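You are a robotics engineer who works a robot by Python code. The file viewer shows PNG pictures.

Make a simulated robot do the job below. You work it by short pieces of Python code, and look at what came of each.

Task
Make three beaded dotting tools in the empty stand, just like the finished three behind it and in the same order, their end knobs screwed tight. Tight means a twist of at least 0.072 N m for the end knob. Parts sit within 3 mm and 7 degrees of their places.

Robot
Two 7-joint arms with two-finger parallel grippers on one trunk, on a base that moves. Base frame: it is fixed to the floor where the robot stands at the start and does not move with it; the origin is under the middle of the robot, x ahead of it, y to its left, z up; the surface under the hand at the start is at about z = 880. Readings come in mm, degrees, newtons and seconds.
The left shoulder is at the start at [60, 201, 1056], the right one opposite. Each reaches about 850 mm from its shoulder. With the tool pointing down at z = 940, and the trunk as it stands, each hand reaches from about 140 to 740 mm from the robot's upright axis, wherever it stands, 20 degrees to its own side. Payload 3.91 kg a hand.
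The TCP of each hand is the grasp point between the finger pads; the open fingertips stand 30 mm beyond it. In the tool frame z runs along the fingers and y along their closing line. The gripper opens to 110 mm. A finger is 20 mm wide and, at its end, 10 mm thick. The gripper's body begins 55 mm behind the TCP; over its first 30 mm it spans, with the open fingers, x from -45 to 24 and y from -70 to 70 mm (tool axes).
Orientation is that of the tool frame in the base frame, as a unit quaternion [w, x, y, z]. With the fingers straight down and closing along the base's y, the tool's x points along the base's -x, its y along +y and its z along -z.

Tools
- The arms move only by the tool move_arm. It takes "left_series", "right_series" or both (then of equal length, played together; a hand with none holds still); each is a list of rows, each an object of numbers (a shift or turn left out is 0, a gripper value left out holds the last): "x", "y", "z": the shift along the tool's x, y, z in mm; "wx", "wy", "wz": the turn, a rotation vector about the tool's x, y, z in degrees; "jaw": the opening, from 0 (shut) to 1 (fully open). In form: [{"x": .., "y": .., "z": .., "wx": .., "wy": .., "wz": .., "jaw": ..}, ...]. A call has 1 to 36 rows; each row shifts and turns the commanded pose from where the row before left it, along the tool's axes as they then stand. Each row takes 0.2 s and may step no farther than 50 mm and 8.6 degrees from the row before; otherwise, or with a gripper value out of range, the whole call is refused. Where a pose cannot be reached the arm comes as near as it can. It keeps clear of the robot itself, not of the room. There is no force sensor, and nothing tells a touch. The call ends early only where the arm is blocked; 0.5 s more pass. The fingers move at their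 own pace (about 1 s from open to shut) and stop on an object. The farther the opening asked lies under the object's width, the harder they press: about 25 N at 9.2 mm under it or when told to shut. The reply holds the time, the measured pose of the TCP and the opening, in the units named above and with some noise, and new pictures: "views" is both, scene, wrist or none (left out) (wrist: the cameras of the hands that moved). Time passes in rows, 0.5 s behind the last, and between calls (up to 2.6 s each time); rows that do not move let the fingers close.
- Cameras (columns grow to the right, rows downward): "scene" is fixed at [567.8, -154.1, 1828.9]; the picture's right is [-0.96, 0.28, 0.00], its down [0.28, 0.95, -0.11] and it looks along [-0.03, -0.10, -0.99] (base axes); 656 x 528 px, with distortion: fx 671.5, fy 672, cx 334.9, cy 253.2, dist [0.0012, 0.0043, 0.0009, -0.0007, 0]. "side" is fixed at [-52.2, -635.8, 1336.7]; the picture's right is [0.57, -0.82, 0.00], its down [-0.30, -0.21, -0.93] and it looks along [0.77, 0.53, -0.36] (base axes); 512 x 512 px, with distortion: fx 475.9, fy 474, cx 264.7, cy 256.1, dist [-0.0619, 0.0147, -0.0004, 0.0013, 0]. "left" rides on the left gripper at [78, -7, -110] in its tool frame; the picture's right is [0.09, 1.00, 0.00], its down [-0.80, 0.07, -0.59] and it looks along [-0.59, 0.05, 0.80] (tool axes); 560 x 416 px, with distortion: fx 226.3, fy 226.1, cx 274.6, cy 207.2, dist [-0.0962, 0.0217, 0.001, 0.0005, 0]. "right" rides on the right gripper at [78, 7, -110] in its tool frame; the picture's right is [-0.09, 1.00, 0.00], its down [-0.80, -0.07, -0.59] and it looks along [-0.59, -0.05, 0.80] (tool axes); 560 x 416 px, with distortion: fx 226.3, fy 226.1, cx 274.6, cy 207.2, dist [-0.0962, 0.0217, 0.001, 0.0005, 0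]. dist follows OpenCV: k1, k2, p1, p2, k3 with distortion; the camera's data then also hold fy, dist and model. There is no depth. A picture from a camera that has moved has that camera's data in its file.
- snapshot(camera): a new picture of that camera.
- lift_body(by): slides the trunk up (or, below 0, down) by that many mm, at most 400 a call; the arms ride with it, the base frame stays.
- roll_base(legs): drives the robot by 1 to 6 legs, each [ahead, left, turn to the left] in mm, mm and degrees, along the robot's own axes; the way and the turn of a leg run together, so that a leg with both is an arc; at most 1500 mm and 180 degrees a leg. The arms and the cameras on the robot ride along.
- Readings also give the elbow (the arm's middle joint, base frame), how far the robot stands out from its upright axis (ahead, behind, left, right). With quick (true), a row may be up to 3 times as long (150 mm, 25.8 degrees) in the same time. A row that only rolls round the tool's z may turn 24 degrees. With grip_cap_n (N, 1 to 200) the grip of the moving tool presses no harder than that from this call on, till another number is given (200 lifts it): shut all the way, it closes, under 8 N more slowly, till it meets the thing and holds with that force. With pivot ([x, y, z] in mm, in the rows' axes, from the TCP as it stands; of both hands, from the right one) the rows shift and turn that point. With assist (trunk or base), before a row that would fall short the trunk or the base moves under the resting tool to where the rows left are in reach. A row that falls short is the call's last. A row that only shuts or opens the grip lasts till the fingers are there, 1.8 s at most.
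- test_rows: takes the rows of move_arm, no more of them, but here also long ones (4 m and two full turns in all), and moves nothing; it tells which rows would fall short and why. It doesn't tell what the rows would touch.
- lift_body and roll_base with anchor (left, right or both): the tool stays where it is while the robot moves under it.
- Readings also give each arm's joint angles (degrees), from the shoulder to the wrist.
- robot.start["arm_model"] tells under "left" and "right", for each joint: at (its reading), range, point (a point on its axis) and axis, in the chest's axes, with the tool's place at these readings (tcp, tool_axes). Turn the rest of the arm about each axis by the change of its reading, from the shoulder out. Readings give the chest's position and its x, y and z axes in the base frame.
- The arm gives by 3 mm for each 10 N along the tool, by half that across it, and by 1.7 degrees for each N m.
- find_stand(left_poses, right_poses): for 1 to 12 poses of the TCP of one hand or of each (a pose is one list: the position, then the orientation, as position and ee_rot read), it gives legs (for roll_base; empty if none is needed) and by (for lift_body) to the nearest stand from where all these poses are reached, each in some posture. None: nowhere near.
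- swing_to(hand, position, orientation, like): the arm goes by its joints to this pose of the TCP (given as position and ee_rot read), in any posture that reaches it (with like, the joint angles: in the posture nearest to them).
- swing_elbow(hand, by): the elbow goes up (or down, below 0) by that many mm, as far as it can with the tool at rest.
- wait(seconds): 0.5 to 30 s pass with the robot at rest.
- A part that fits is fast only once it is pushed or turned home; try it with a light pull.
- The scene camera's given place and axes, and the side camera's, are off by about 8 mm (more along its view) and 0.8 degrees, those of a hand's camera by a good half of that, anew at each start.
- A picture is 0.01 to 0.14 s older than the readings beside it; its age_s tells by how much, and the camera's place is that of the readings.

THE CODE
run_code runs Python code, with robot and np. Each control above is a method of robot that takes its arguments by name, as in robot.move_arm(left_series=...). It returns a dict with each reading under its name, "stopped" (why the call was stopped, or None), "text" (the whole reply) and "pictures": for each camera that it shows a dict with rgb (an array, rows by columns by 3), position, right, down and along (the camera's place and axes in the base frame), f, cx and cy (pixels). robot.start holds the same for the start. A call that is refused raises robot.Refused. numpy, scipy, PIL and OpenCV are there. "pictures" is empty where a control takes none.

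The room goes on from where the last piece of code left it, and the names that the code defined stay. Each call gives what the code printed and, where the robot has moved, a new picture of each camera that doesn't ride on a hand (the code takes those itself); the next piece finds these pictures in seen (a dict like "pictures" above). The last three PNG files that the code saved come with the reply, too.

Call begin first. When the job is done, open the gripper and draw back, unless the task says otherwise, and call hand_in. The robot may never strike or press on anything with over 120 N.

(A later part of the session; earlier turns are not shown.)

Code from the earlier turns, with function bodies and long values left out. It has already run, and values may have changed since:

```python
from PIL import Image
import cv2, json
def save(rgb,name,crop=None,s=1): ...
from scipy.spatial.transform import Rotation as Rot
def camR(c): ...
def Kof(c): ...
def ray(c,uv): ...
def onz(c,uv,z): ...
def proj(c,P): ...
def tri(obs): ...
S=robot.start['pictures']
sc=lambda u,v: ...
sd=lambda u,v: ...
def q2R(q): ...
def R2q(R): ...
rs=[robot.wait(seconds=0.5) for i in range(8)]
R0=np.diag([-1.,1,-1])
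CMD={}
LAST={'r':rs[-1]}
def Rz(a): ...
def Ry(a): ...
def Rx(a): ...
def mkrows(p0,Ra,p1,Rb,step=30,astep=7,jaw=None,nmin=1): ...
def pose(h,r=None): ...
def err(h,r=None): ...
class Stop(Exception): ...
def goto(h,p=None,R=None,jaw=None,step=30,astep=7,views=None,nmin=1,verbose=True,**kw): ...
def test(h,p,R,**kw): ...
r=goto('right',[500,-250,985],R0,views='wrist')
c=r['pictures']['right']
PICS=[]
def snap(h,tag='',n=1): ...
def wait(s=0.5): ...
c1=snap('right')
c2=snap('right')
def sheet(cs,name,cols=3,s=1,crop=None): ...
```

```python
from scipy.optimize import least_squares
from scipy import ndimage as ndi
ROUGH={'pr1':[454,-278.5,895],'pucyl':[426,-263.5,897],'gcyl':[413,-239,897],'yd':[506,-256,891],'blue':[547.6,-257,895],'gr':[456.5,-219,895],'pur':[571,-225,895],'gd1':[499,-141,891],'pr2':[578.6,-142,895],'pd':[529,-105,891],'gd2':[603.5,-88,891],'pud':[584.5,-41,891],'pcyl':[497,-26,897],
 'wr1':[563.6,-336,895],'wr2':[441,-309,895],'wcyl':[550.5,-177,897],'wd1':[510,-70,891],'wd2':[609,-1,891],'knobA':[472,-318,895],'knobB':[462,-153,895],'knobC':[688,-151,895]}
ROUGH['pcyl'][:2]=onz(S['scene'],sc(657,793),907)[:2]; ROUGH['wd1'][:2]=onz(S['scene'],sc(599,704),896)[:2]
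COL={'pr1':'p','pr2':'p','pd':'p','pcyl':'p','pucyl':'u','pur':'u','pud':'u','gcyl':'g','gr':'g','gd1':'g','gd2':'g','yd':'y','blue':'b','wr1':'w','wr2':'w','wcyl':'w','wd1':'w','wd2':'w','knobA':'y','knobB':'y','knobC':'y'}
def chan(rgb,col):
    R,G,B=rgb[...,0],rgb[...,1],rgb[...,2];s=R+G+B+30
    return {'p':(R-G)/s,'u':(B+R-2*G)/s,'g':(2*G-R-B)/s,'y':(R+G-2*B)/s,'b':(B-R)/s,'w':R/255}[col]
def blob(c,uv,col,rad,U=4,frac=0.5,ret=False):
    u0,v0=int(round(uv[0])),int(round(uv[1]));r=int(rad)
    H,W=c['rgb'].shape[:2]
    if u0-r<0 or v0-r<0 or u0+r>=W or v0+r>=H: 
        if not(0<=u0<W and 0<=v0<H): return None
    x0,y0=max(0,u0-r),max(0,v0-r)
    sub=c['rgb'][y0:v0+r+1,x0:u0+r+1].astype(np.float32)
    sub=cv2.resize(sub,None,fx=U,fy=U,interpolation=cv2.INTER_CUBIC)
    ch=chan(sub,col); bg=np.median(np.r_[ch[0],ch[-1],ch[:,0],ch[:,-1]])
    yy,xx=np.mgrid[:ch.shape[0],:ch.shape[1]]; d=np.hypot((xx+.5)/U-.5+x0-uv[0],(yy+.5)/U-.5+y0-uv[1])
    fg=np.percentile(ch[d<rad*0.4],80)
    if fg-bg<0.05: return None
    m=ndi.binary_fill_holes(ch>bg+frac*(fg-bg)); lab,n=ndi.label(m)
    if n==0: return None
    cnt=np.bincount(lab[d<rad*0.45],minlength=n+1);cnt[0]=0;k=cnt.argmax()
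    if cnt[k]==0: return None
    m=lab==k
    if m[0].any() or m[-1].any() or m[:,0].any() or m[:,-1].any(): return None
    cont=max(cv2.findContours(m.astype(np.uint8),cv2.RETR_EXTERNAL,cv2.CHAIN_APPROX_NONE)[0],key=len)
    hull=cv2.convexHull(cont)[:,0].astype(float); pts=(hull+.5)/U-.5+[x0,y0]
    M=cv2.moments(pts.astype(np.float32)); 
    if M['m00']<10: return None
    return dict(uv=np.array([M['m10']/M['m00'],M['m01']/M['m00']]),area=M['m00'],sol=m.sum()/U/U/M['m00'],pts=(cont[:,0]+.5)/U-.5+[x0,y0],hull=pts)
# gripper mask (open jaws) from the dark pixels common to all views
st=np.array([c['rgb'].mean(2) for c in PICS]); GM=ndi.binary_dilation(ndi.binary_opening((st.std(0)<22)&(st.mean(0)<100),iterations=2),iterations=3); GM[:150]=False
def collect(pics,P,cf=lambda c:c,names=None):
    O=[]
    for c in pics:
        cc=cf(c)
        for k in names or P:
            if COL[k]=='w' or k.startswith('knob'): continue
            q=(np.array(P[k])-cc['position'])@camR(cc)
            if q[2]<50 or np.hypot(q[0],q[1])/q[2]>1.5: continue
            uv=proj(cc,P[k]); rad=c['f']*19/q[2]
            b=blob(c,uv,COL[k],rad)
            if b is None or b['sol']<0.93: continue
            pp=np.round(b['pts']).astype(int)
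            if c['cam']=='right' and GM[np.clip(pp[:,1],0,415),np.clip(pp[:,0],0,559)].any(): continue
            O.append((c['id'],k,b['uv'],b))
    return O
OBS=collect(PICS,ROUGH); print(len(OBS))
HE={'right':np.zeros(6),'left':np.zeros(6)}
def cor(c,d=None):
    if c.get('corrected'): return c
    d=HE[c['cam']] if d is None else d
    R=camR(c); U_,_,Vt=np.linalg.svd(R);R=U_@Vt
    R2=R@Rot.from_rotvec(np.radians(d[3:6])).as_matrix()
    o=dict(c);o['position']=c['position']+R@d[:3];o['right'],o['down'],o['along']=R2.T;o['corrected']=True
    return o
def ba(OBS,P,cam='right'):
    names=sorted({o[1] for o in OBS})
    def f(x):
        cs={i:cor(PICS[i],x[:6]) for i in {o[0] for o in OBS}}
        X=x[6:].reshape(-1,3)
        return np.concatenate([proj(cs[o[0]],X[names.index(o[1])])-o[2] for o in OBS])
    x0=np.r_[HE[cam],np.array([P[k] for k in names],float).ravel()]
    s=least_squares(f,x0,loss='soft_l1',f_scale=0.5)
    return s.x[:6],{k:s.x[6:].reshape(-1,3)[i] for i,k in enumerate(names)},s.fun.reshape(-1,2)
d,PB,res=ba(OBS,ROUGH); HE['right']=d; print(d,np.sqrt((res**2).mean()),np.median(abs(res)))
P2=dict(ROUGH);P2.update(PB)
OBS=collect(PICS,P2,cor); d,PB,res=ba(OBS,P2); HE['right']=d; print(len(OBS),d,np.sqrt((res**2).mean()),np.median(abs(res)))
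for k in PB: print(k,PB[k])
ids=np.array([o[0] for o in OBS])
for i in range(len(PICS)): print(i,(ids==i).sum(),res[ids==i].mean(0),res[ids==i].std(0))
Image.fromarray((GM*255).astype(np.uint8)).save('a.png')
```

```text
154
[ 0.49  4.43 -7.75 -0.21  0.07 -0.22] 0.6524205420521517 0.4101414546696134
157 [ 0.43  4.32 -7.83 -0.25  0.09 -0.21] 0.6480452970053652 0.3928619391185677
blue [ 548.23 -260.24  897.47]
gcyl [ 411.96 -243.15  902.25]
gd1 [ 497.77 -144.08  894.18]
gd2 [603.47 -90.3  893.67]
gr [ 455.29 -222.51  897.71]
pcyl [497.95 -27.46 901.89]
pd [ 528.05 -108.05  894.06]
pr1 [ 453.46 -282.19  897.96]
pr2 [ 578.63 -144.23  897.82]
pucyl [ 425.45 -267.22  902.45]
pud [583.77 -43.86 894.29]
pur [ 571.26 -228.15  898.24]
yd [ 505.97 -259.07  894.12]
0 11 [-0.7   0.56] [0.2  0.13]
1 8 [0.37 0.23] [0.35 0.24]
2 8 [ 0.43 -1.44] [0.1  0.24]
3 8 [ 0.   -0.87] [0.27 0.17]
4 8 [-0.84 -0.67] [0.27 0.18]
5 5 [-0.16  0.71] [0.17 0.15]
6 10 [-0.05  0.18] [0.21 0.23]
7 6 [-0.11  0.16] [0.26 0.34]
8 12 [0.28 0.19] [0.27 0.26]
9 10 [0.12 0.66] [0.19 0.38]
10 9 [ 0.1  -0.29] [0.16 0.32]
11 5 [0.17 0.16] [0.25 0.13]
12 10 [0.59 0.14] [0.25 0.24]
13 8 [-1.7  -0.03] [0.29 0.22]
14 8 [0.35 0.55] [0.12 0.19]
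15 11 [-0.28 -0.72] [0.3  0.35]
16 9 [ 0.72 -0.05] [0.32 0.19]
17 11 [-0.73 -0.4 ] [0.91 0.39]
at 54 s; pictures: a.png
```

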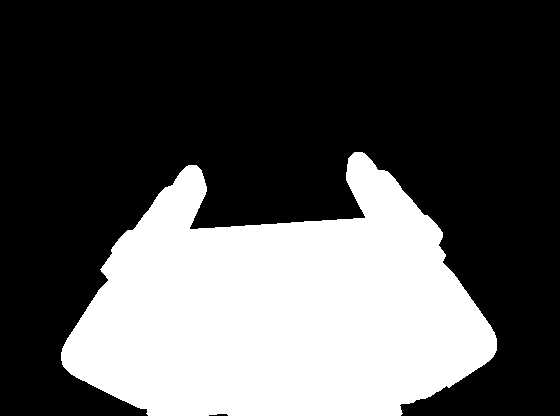

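```python
def dev(c,e):
    # world-frame deviation about the TCP
    Rd=Rot.from_rotvec(np.radians(e[3:6])).as_matrix(); o=dict(c)
    o['position']=c['tcp']+e[:3]+Rd@(c['position']-c['tcp'])
    for k in('right','down','along'): o[k]=Rd@c[k]
    o['tcp']=c['tcp']+e[:3]; o['R']=Rd@c['R']; o['dev']=np.array(e)
    return o
def ba2(OBS,P,cam='right',st=0.7,sr=0.1,sp=0.25,fixP=False,fixHE=False):
    names=sorted({o[1] for o in OBS}); ids=sorted({o[0] for o in OBS}); n=len(names)
    by={i:([names.index(o[1]) for o in OBS if o[0]==i],np.array([o[2] for o in OBS if o[0]==i])) for i in ids}
    X0=np.array([P[k] for k in names],float)
    def f(x):
        X=x[6:6+3*n].reshape(-1,3);E=x[6+3*n:].reshape(-1,6)
        r=[((proj(dev(cor(PICS[i],x[:6]),E[j]),X[by[i][0]])-by[i][1])/sp).ravel() for j,i in enumerate(ids)]
        return np.concatenate(r+[(E/np.r_[[st]*3,[sr]*3]).ravel(),((X-X0).ravel()/(0.05 if fixP else 100)),(x[:6]-HE[cam])/(1e-3 if fixHE else 100)])
    s=least_squares(f,np.r_[HE[cam],X0.ravel(),np.zeros(6*len(ids))],loss='soft_l1',f_scale=2)
    cov=np.linalg.inv(s.jac.T@s.jac)
    print('rms px',np.sqrt((s.fun[:2*len(OBS)]**2).mean())*sp,'HE',s.x[:6],'sd',np.sqrt(np.diag(cov))[:6])
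    return s.x[:6],{k:s.x[6:6+3*n].reshape(-1,3)[i] for i,k in enumerate(names)},dict(zip(ids,s.x[6+3*n:].reshape(-1,6)))
P2.update(PB)
d,PB,DEV=ba2(OBS,P2); HE['right']=d; P2.update(PB)
for k in PB: print(k,PB[k])
for i in DEV: print(i,DEV[i])
# nominal mount rotation
MOUNT={}
MOUNT['right']=Rot.from_matrix([c['R'].T@camR(c) for c in PICS]).mean().as_matrix(); print(MOUNT['right']*100)
MPOS={'right':np.mean([c['R'].T@(c['position']-c['tcp']) for c in PICS],0)}; print(MPOS)
def toolcam(h,base=None):
    c=dict(base or [p for p in PICS if p['cam']==h][0]); c['position']=MPOS[h];c['right'],c['down'],c['along']=MOUNT[h].T;c.pop('corrected',None)
    return cor(c)
print('camera in tool',toolcam('right')['position'])
goto('right',[530,-220,1000],R0)
FJ=[]
for j in [1,0.5,0.2,0.0]:
    goto('right',jaw=j); wait(0.5); FJ.append(snap('right','jaw',6))
def zoom(c,cen,half,s,pts=None,lines=None,gain=1,gamma=1):
    hx,hy=(half,half) if np.isscalar(half) else half
    x0,y0=int(round(cen[0]-hx)),int(round(cen[1]-hy))
    M=np.array([[s,0,(-x0+.5)*s-.5],[0,s,(-y0+.5)*s-.5]],float)
    im=cv2.warpAffine(c['rgb'].astype(np.float32),M,(int(2*hx*s),int(2*hy*s)),flags=cv2.INTER_CUBIC)
    im=np.ascontiguousarray((255*np.clip(im*gain/255,0,1)**gamma).astype(np.uint8))
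    T=lambda p:(np.array(p,float).reshape(-1,2)@M[:,:2].T+M[:,2])
    if lines is not None:
        for L in lines:
            col=(255,0,0)
            if isinstance(L,tuple): L,col=L
            cv2.polylines(im,[np.round(T(L)*16).astype(np.int32)],False,col,1,cv2.LINE_AA,4)
    if pts is not None:
        for p in T(pts): cv2.drawMarker(im,tuple(np.round(p).astype(int).tolist()),(0,255,255),cv2.MARKER_CROSS,9,1)
    for x in range(x0+(-x0)%10,x0+int(2*hx),10):
        u=int(T([x,0])[0,0]); cv2.line(im,(u,0),(u,5),(255,255,0),1); 
        if s>=4 or x%50==0: cv2.putText(im,str(x),(u-12,17),0,0.38,(255,255,0),1)
    for y in range(y0+(-y0)%10,y0+int(2*hy),10):
        v=int(T([0,y])[0,1]); cv2.line(im,(0,v),(5,v),(255,255,0),1); 
        if s>=4 or y%50==0: cv2.putText(im,str(y),(7,v+4),0,0.38,(255,255,0),1)
    return im
def fingl(tc,w):
    return [proj(tc,[[10,s*w/2,0],[10,s*w/2,30],[-10,s*w/2,30],[-10,s*w/2,0]]) for s in(1,-1)]+[proj(tc,[[10,s*w/2,30],[10,s*(w/2+10),30],[10,s*(w/2+10),0]]) for s in(1,-1)]
tc=toolcam('right')
sheet([zoom(c,(275,190),(110,45),6,lines=fingl(tc,c['w']),gamma=0.7) for c in FJ[:2]],'a.png',1)
sheet([zoom(c,(275,190),(45,45),8,lines=fingl(tc,c['w']),gamma=0.7) for c in FJ[2:]],'b.png',2)
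print([c['w'] for c in FJ])
```

```text
rms px 0.10096246355485422 HE [ 0.14  4.43 -7.62 -0.26  0.13 -0.23] sd [0.54 0.67 0.72 0.11 0.12 0.13]
blue [ 547.93 -260.33  898.54]
gcyl [ 412.2  -243.44  901.45]
gd1 [ 497.9  -144.41  894.46]
gd2 [603.03 -90.91 894.46]
gr [ 455.51 -222.72  898.08]
pcyl [498.11 -27.28 901.43]
pd [ 528.01 -108.48  894.48]
pr1 [ 453.71 -282.22  898.65]
pr2 [ 578.5  -144.55  898.32]
pucyl [ 425.71 -267.36  902.44]
pud [583.52 -44.2  894.63]
pur [ 571.27 -228.35  898.62]
yd [ 506.   -259.25  894.7 ]
0 [ 0.41 -0.76  0.42  0.02  0.01 -0.01]
1 [ 0.39  0.17 -0.51  0.01 -0.01 -0.01]
2 [-1.28  0.36 -0.24  0.01  0.02  0.02]
3 [-0.59  0.13 -0.13 -0.04  0.04 -0.04]
4 [ 0.09 -1.03 -0.17  0.01  0.    0.05]
5 [ 0.06  0.53 -0.18  0.02  0.   -0.02]
6 [ 0.25 -0.05 -0.23 -0.03 -0.05 -0.09]
7 [ 0.22 -0.22  0.11 -0.    0.02  0.02]
8 [ 0.36  0.31 -0.8   0.01 -0.02  0.06]
9 [ 0.79  0.02 -0.28  0.04 -0.01  0.04]
10 [-0.4  -0.    0.29 -0.   -0.04 -0.07]
11 [ 0.2   0.2  -0.56 -0.01 -0.01 -0.04]
12 [ 0.04  0.47  0.66 -0.06 -0.03  0.11]
13 [ 0.31 -1.23 -0.59 -0.01  0.01 -0.07]
14 [ 0.34  0.4   0.11  0.03 -0.03  0.07]
15 [-0.78 -0.26  0.47 -0.01  0.02 -0.05]
16 [-0.09  0.77  0.6   0.02  0.02 -0.02]
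17 [-0.75 -0.23  1.32 -0.06  0.07  0.04]
[[ -8.8  -80.09 -59.23]
 [ 99.61  -7.09  -5.22]
 [ -0.02 -59.46  80.4 ]]
{'right': array([  78.24,    7.39, -109.85])}
camera in tool [  79.19    7.62 -118.61]
right at [ 527.7 -219.6 1000.8] err [-2.3  0.4  0.8] [ 0.23  0.11 -0.11] w 110.0
right at [ 527.8 -219.6 1001.2] err [-2.2  0.4  1.2] [ 0.11  0.11 -0.23] w 110.0
right at [ 528.5 -219.  1001.4] err [-1.5  1.   1.4] [ 0.11  0.11 -0.23] w 54.7
right at [ 528.5 -219.1 1001.5] err [-1.5  0.9  1.5] [ 0.11  0.11 -0.23] w 21.7
right at [ 528.3 -219.1 1000.3] err [-1.7  0.9  0.3] [ 0.23  0.23 -0.23] w 0.0
[110.0, 54.7, 21.7, 0.0]
at 60 s; pictures: scene, side, a.png, b.png
```

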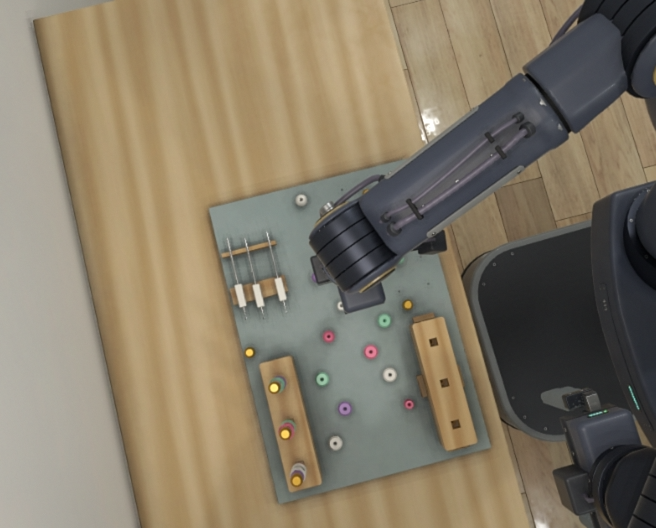

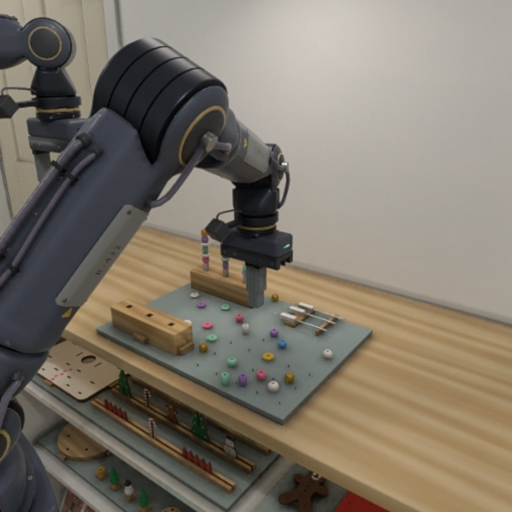

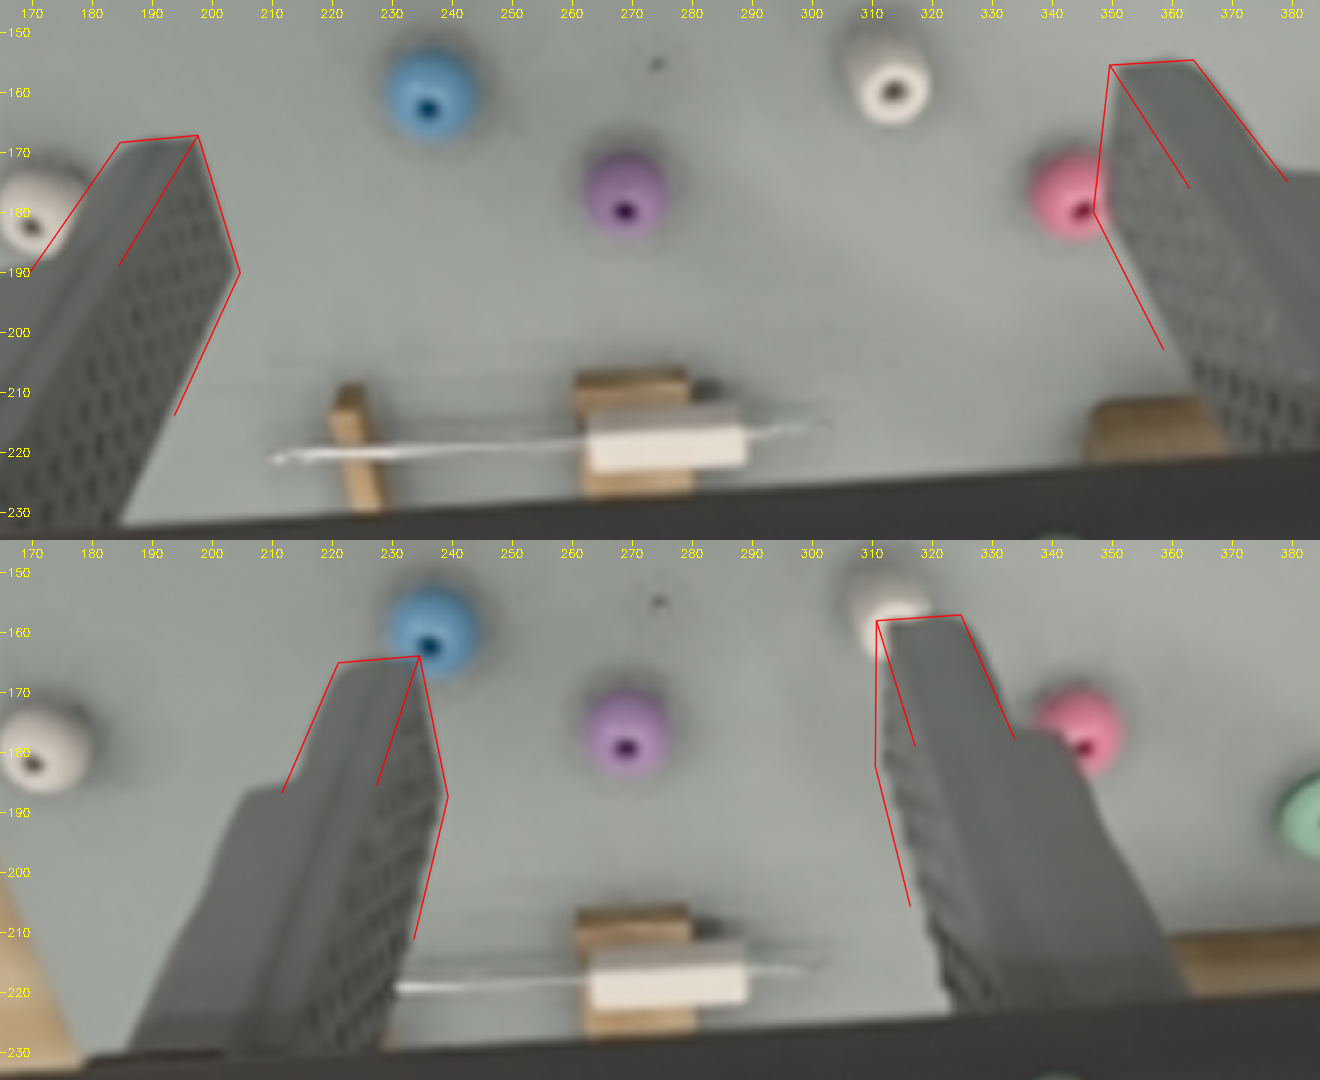

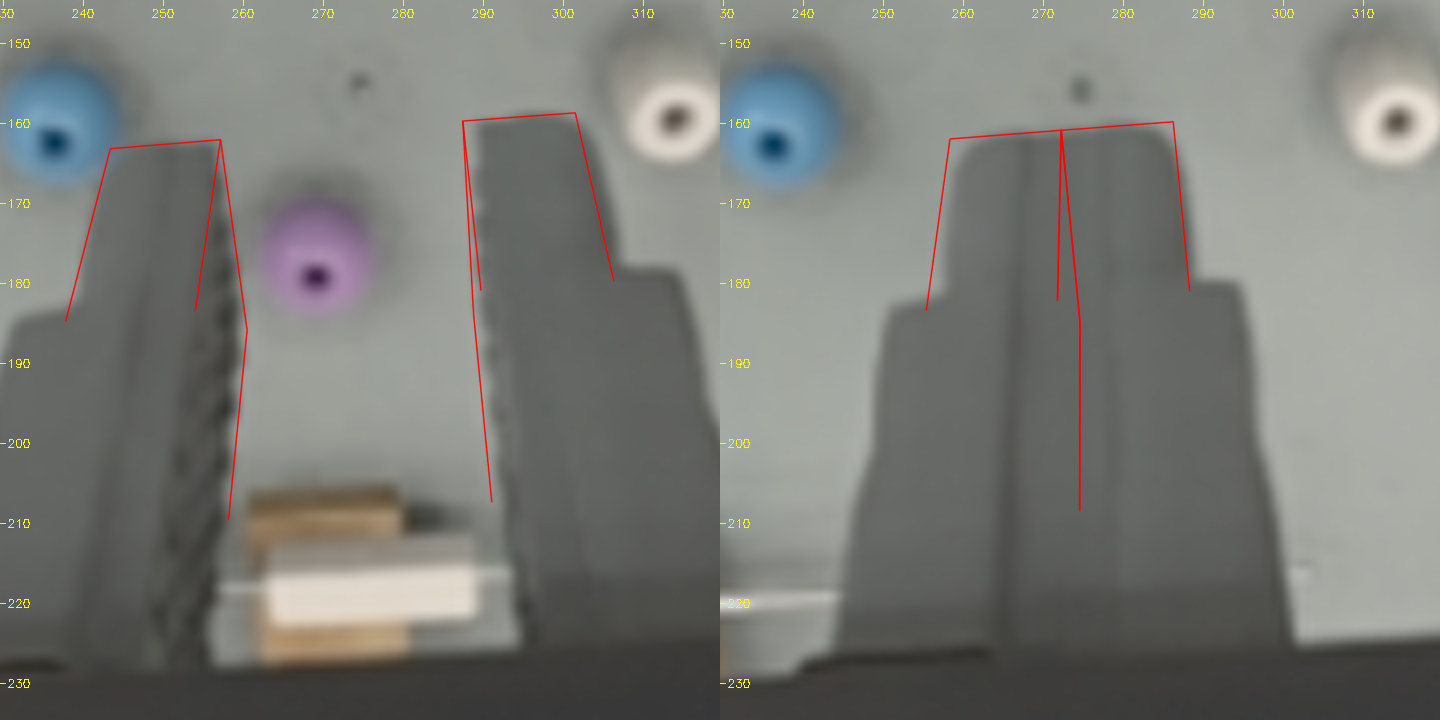

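```python
_snap=snap
def snap(h,tag='',n=4):
    c=_snap(h,tag,n)
    if h in CMD:
        c['cmd']=(CMD[h][0].copy(),CMD[h][1].copy())
        if h in MOUNT:
            U_,_,Vt=np.linalg.svd(camR(c)); c['R']=U_@Vt@MOUNT[h].T; c['tcp']=c['position']-c['R']@MPOS[h]
    return c
RP=lambda th:Rx(th)@Rz(-90)@R0
goto('right',[540,-260,1000],jaw=1)
print(test('right',[676,-245,930],RP(35)))
print(test('right',[428,15,965],Ry(-55)@R0))
print(test('right',[688,-151,925],R0))
goto('right',[560,-270,990],RP(0))
goto('right',[645,-270,960],RP(0)); wait(); a=snap('right','rods',6)
goto('right',[645,-250,955],RP(30)); wait(); b=snap('right','rods',6)
sheet([zoom(a,(275,115),(130,115),5),],'a.png')
sheet([zoom(b,(275,130),(130,115),5),],'b.png')
```

```text
right at [ 538.3 -259.4 1001.1] err [-1.7  0.6  1.1] [ 0.34  0.11 -0.23] w 109.6
every row is in reach
every row is in reach
every row is in reach
right at [ 558.6 -269.4  990.3] err [-1.4  0.6  0.3] [ 0.24  0.08 -0.16] w 109.6
right at [ 642.1 -269.3  959.4] err [-2.9  0.7 -0.6] [0.16 0.   0.16] w 109.6
right at [ 644.  -249.7  955.2] err [-1.   0.3  0.2] [-0.    0.11  0.2 ] w 109.6
at 68 s; pictures: scene, side, a.png, b.png
```

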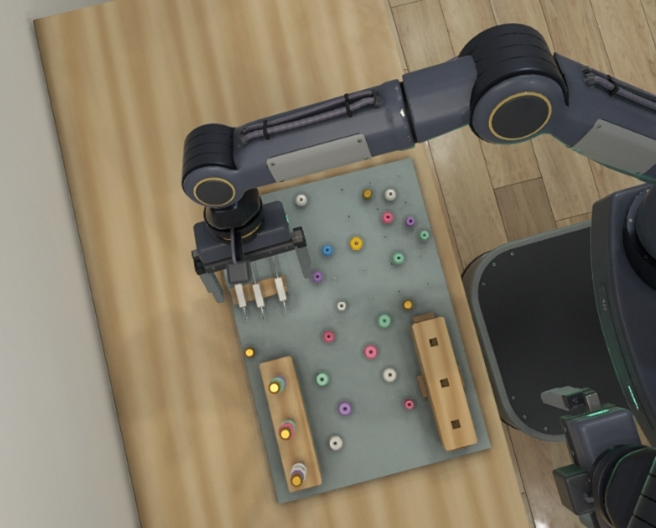

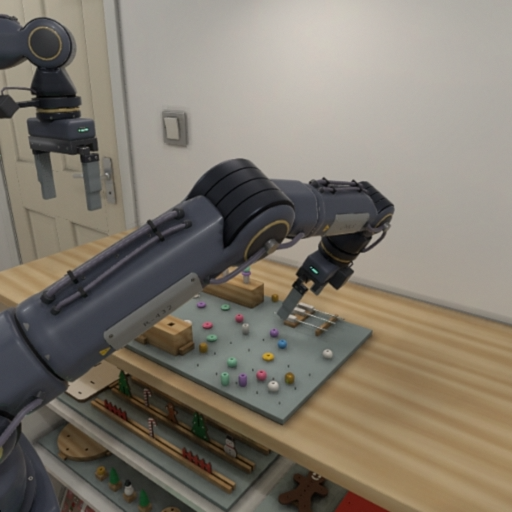

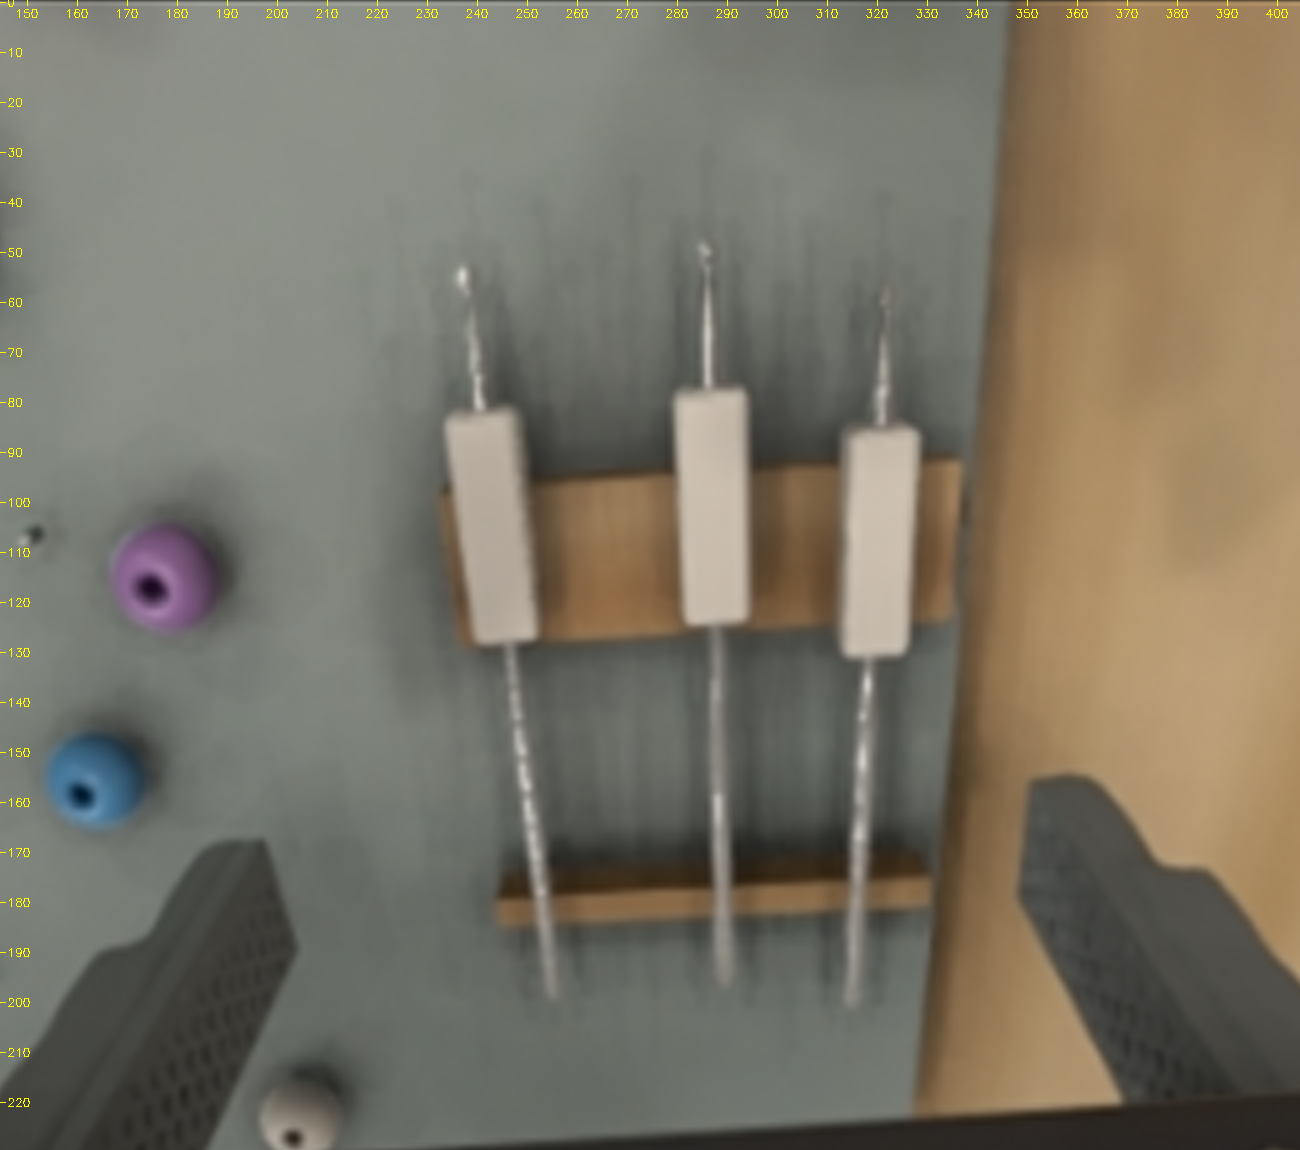

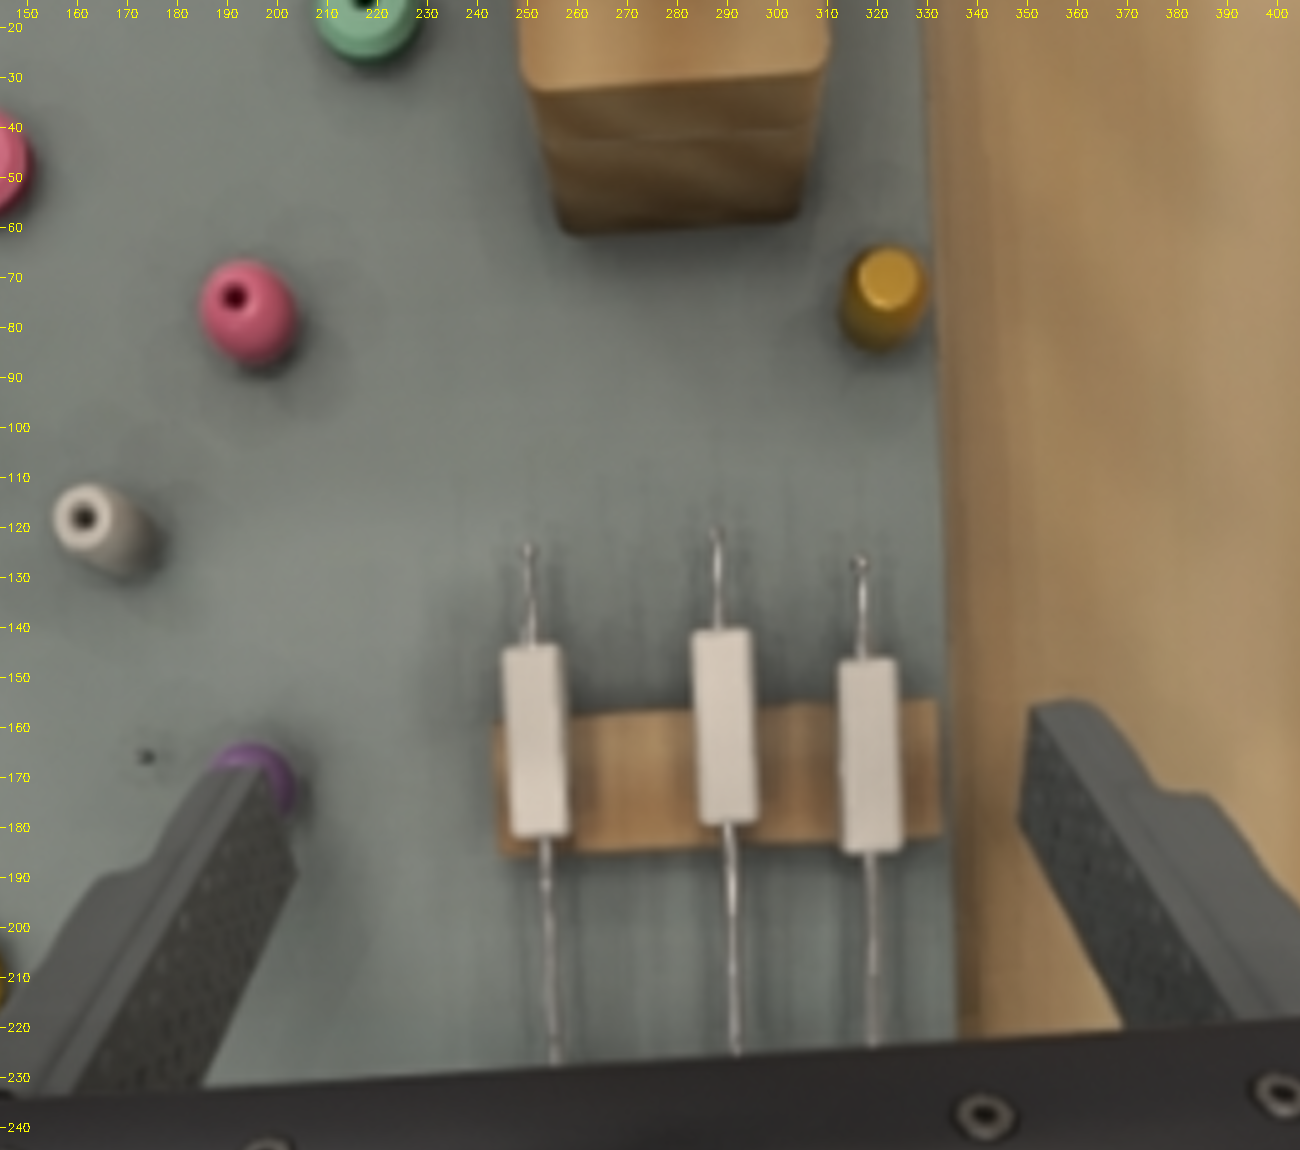

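```python
goto('right',[560,-260,1000],RP(0))
goto('right',[560,-200,1030],R0)
RF=Ry(-50)@R0
FIN=[]
for y in [-103,-48,6]:
    goto('right',[595,y,1020],RF); wait(); FIN.append(snap('right','fin',8))
ims=[]
for c in FIN:
    z=zoom(c,(275,155),(110,75),5); ims.append(z[::-1,::-1])
sheet(ims[:2],'a.png',1); sheet(ims[2:],'b.png',1)
sheet(FIN,'c.png',3)
```

```text
right at [ 559.6 -259.2 1001. ] err [-0.4  0.8  1. ] [-0.08 -0.4  -0.08] w 109.6
right at [ 558.3 -200.2 1030.7] err [-1.7 -0.2  0.7] [ 0.23  0.   -0.23] w 109.6
right at [ 592.5 -102.6 1020.2] err [-2.5  0.4  0.2] [-0.01  0.2  -0.26] w 109.6
right at [ 594.7  -47.7 1019.8] err [-0.3  0.3 -0.2] [ 0.05  0.05 -0.1 ] w 109.6
right at [ 592.9    5.8 1019.3] err [-2.1 -0.2 -0.7] [-0.06  0.1  -0.41] w 109.6
at 81 s; pictures: scene, side, a.png, b.png, c.png
```

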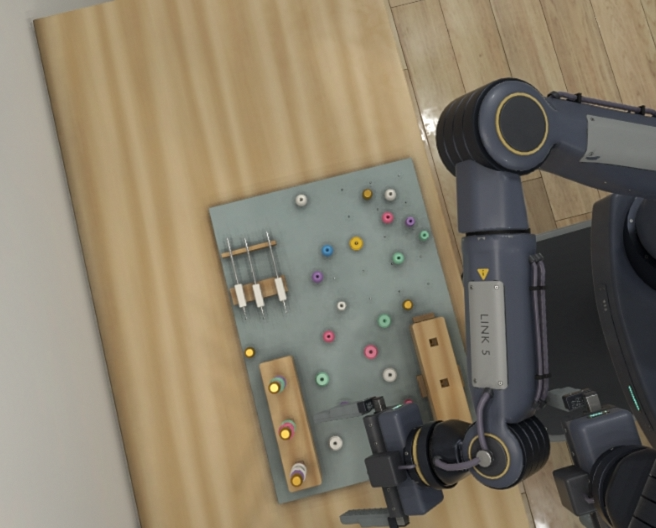

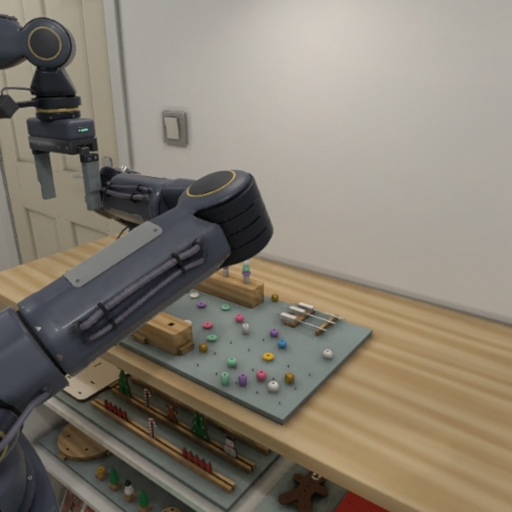

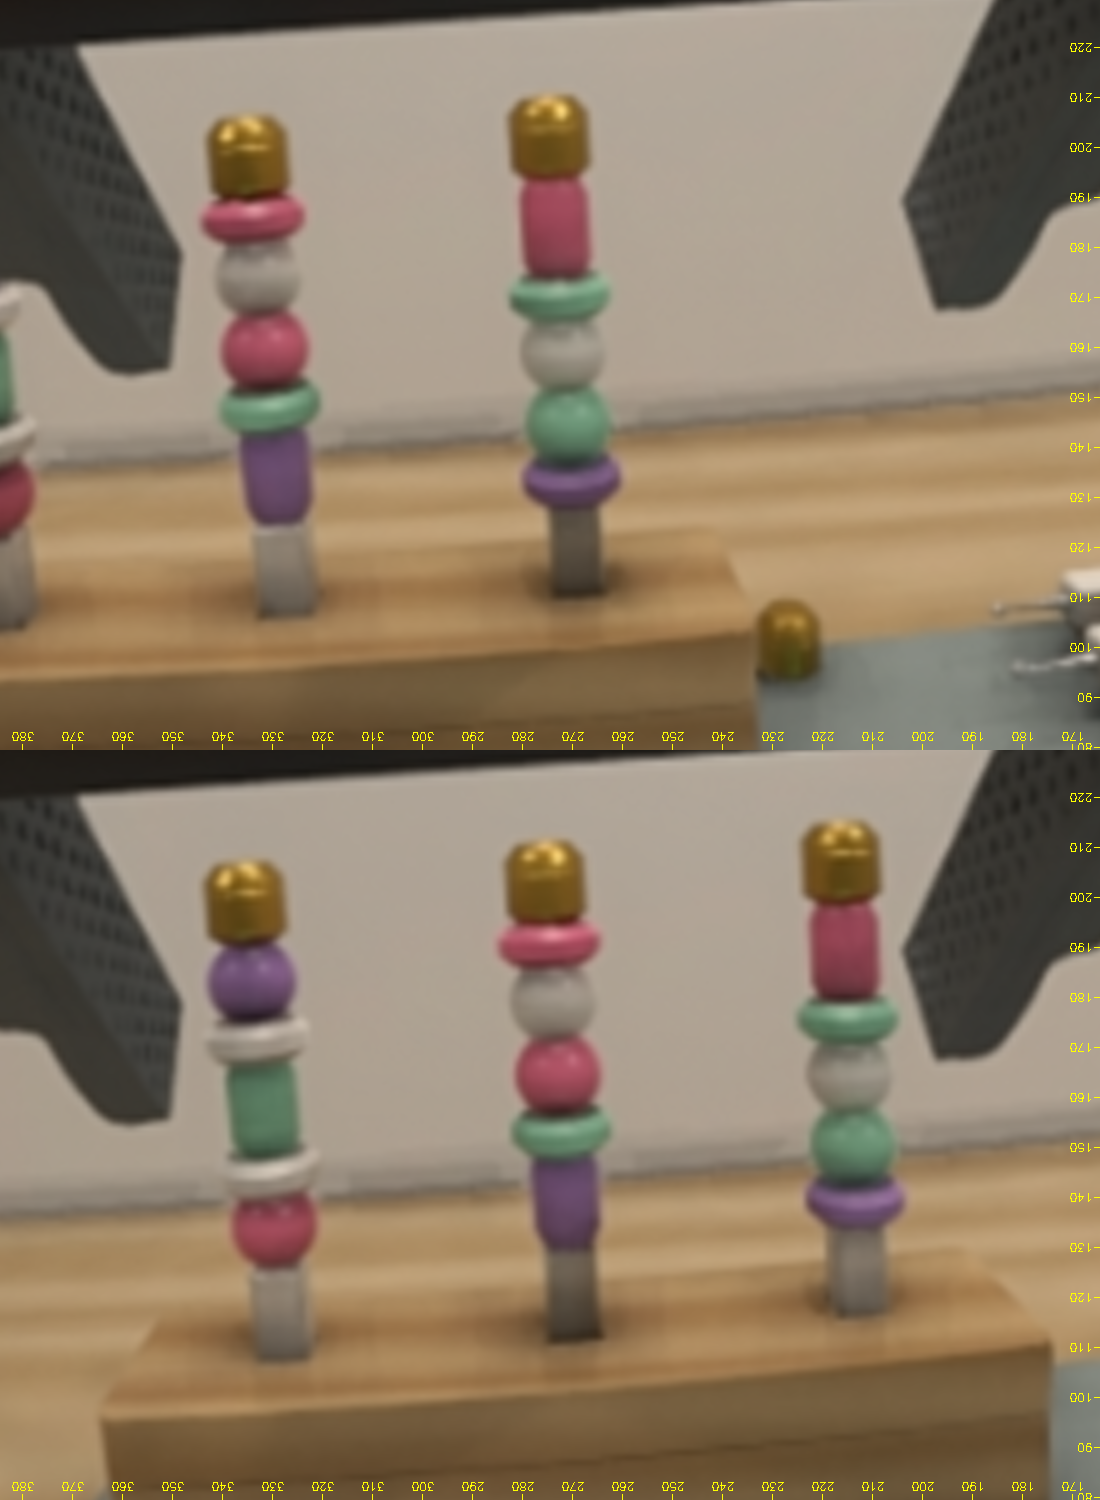

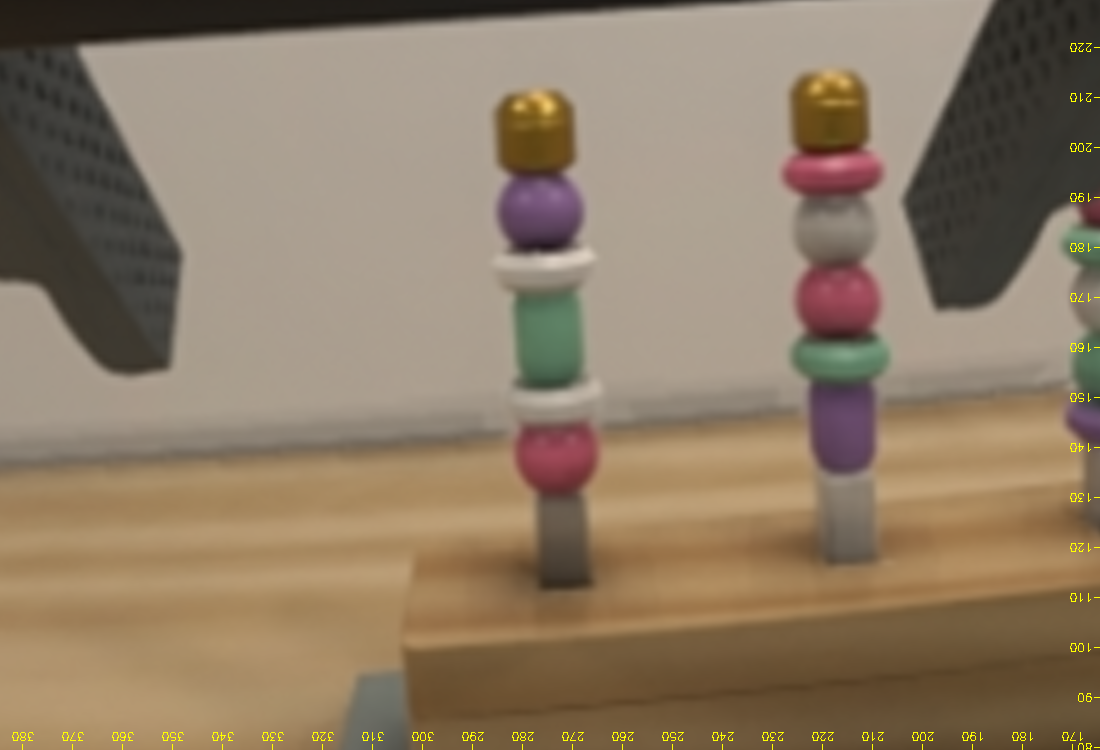

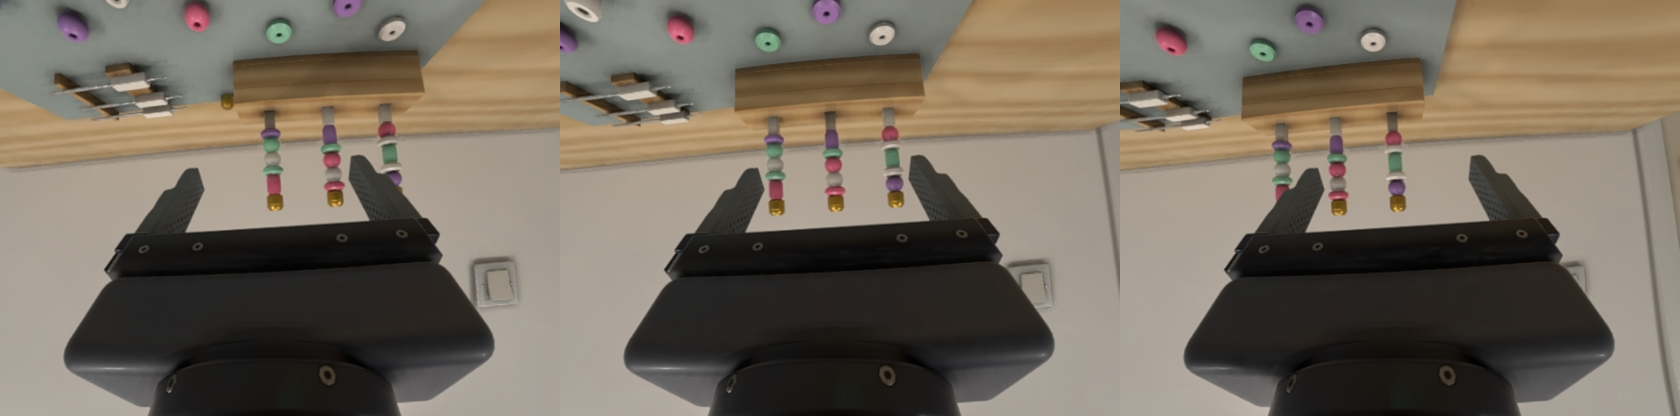

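```python
print(LAST['r']['right_elbow'],LAST['r']['right_joint angles'])
goto('left',[400,260,1170],R0)
goto('right',[570,-60,1030],RF)
goto('right',[540,-60,1010],R0)
print(LAST['r']['right_elbow'],LAST['r']['right_joint angles'])
ST=[]
for p in [[515,-103,962],[515,-48,962],[515,8,962],[480,-40,985]]:
    goto('right',p,R0); wait(); ST.append(snap('right','stand',8))
sheet([zoom(c,(275,65),(150,65),4) for c in ST[:3]],'a.png',1)
sheet(ST,'b.png',2)
```

```text
[359.6, -293.6, 1181.0] [8.7, 63.8, 65.1, 95.2, -118.8, 76.2, 85.2]
left at [ 398.8  261.3 1170.6] err [-1.2  1.3  0.6] [-0.11  0.11 -0.11] w 110.0
right at [ 569.7  -59.9 1029.5] err [-0.3  0.1 -0.5] [ 0.1  -0.05 -0.21] w 109.6
right at [ 537.7  -59.7 1011.3] err [-2.3  0.3  1.3] [ 0.11 -0.11  0.  ] w 109.6
[359.5, -312.2, 1174.0] [12.3, 64.3, 72.1, 73.3, -71.6, 98.1, 54.8]
right at [ 514.  -103.   963.2] err [-1.   0.   1.2] [ 0.11 -0.11  0.  ] w 109.6
right at [514.3 -47.8 962.7] err [-0.7  0.2  0.7] [ 0.    0.   -0.11] w 109.6
right at [513.2   9.3 962.5] err [-1.8  1.3  0.5] [ 0.    0.   -0.11] w 109.6
right at [480.1 -40.1 984.4] err [ 0.1 -0.1 -0.6] [ 0.23 -0.11  0.  ] w 109.6
at 92 s; pictures: scene, side, a.png, b.png
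```

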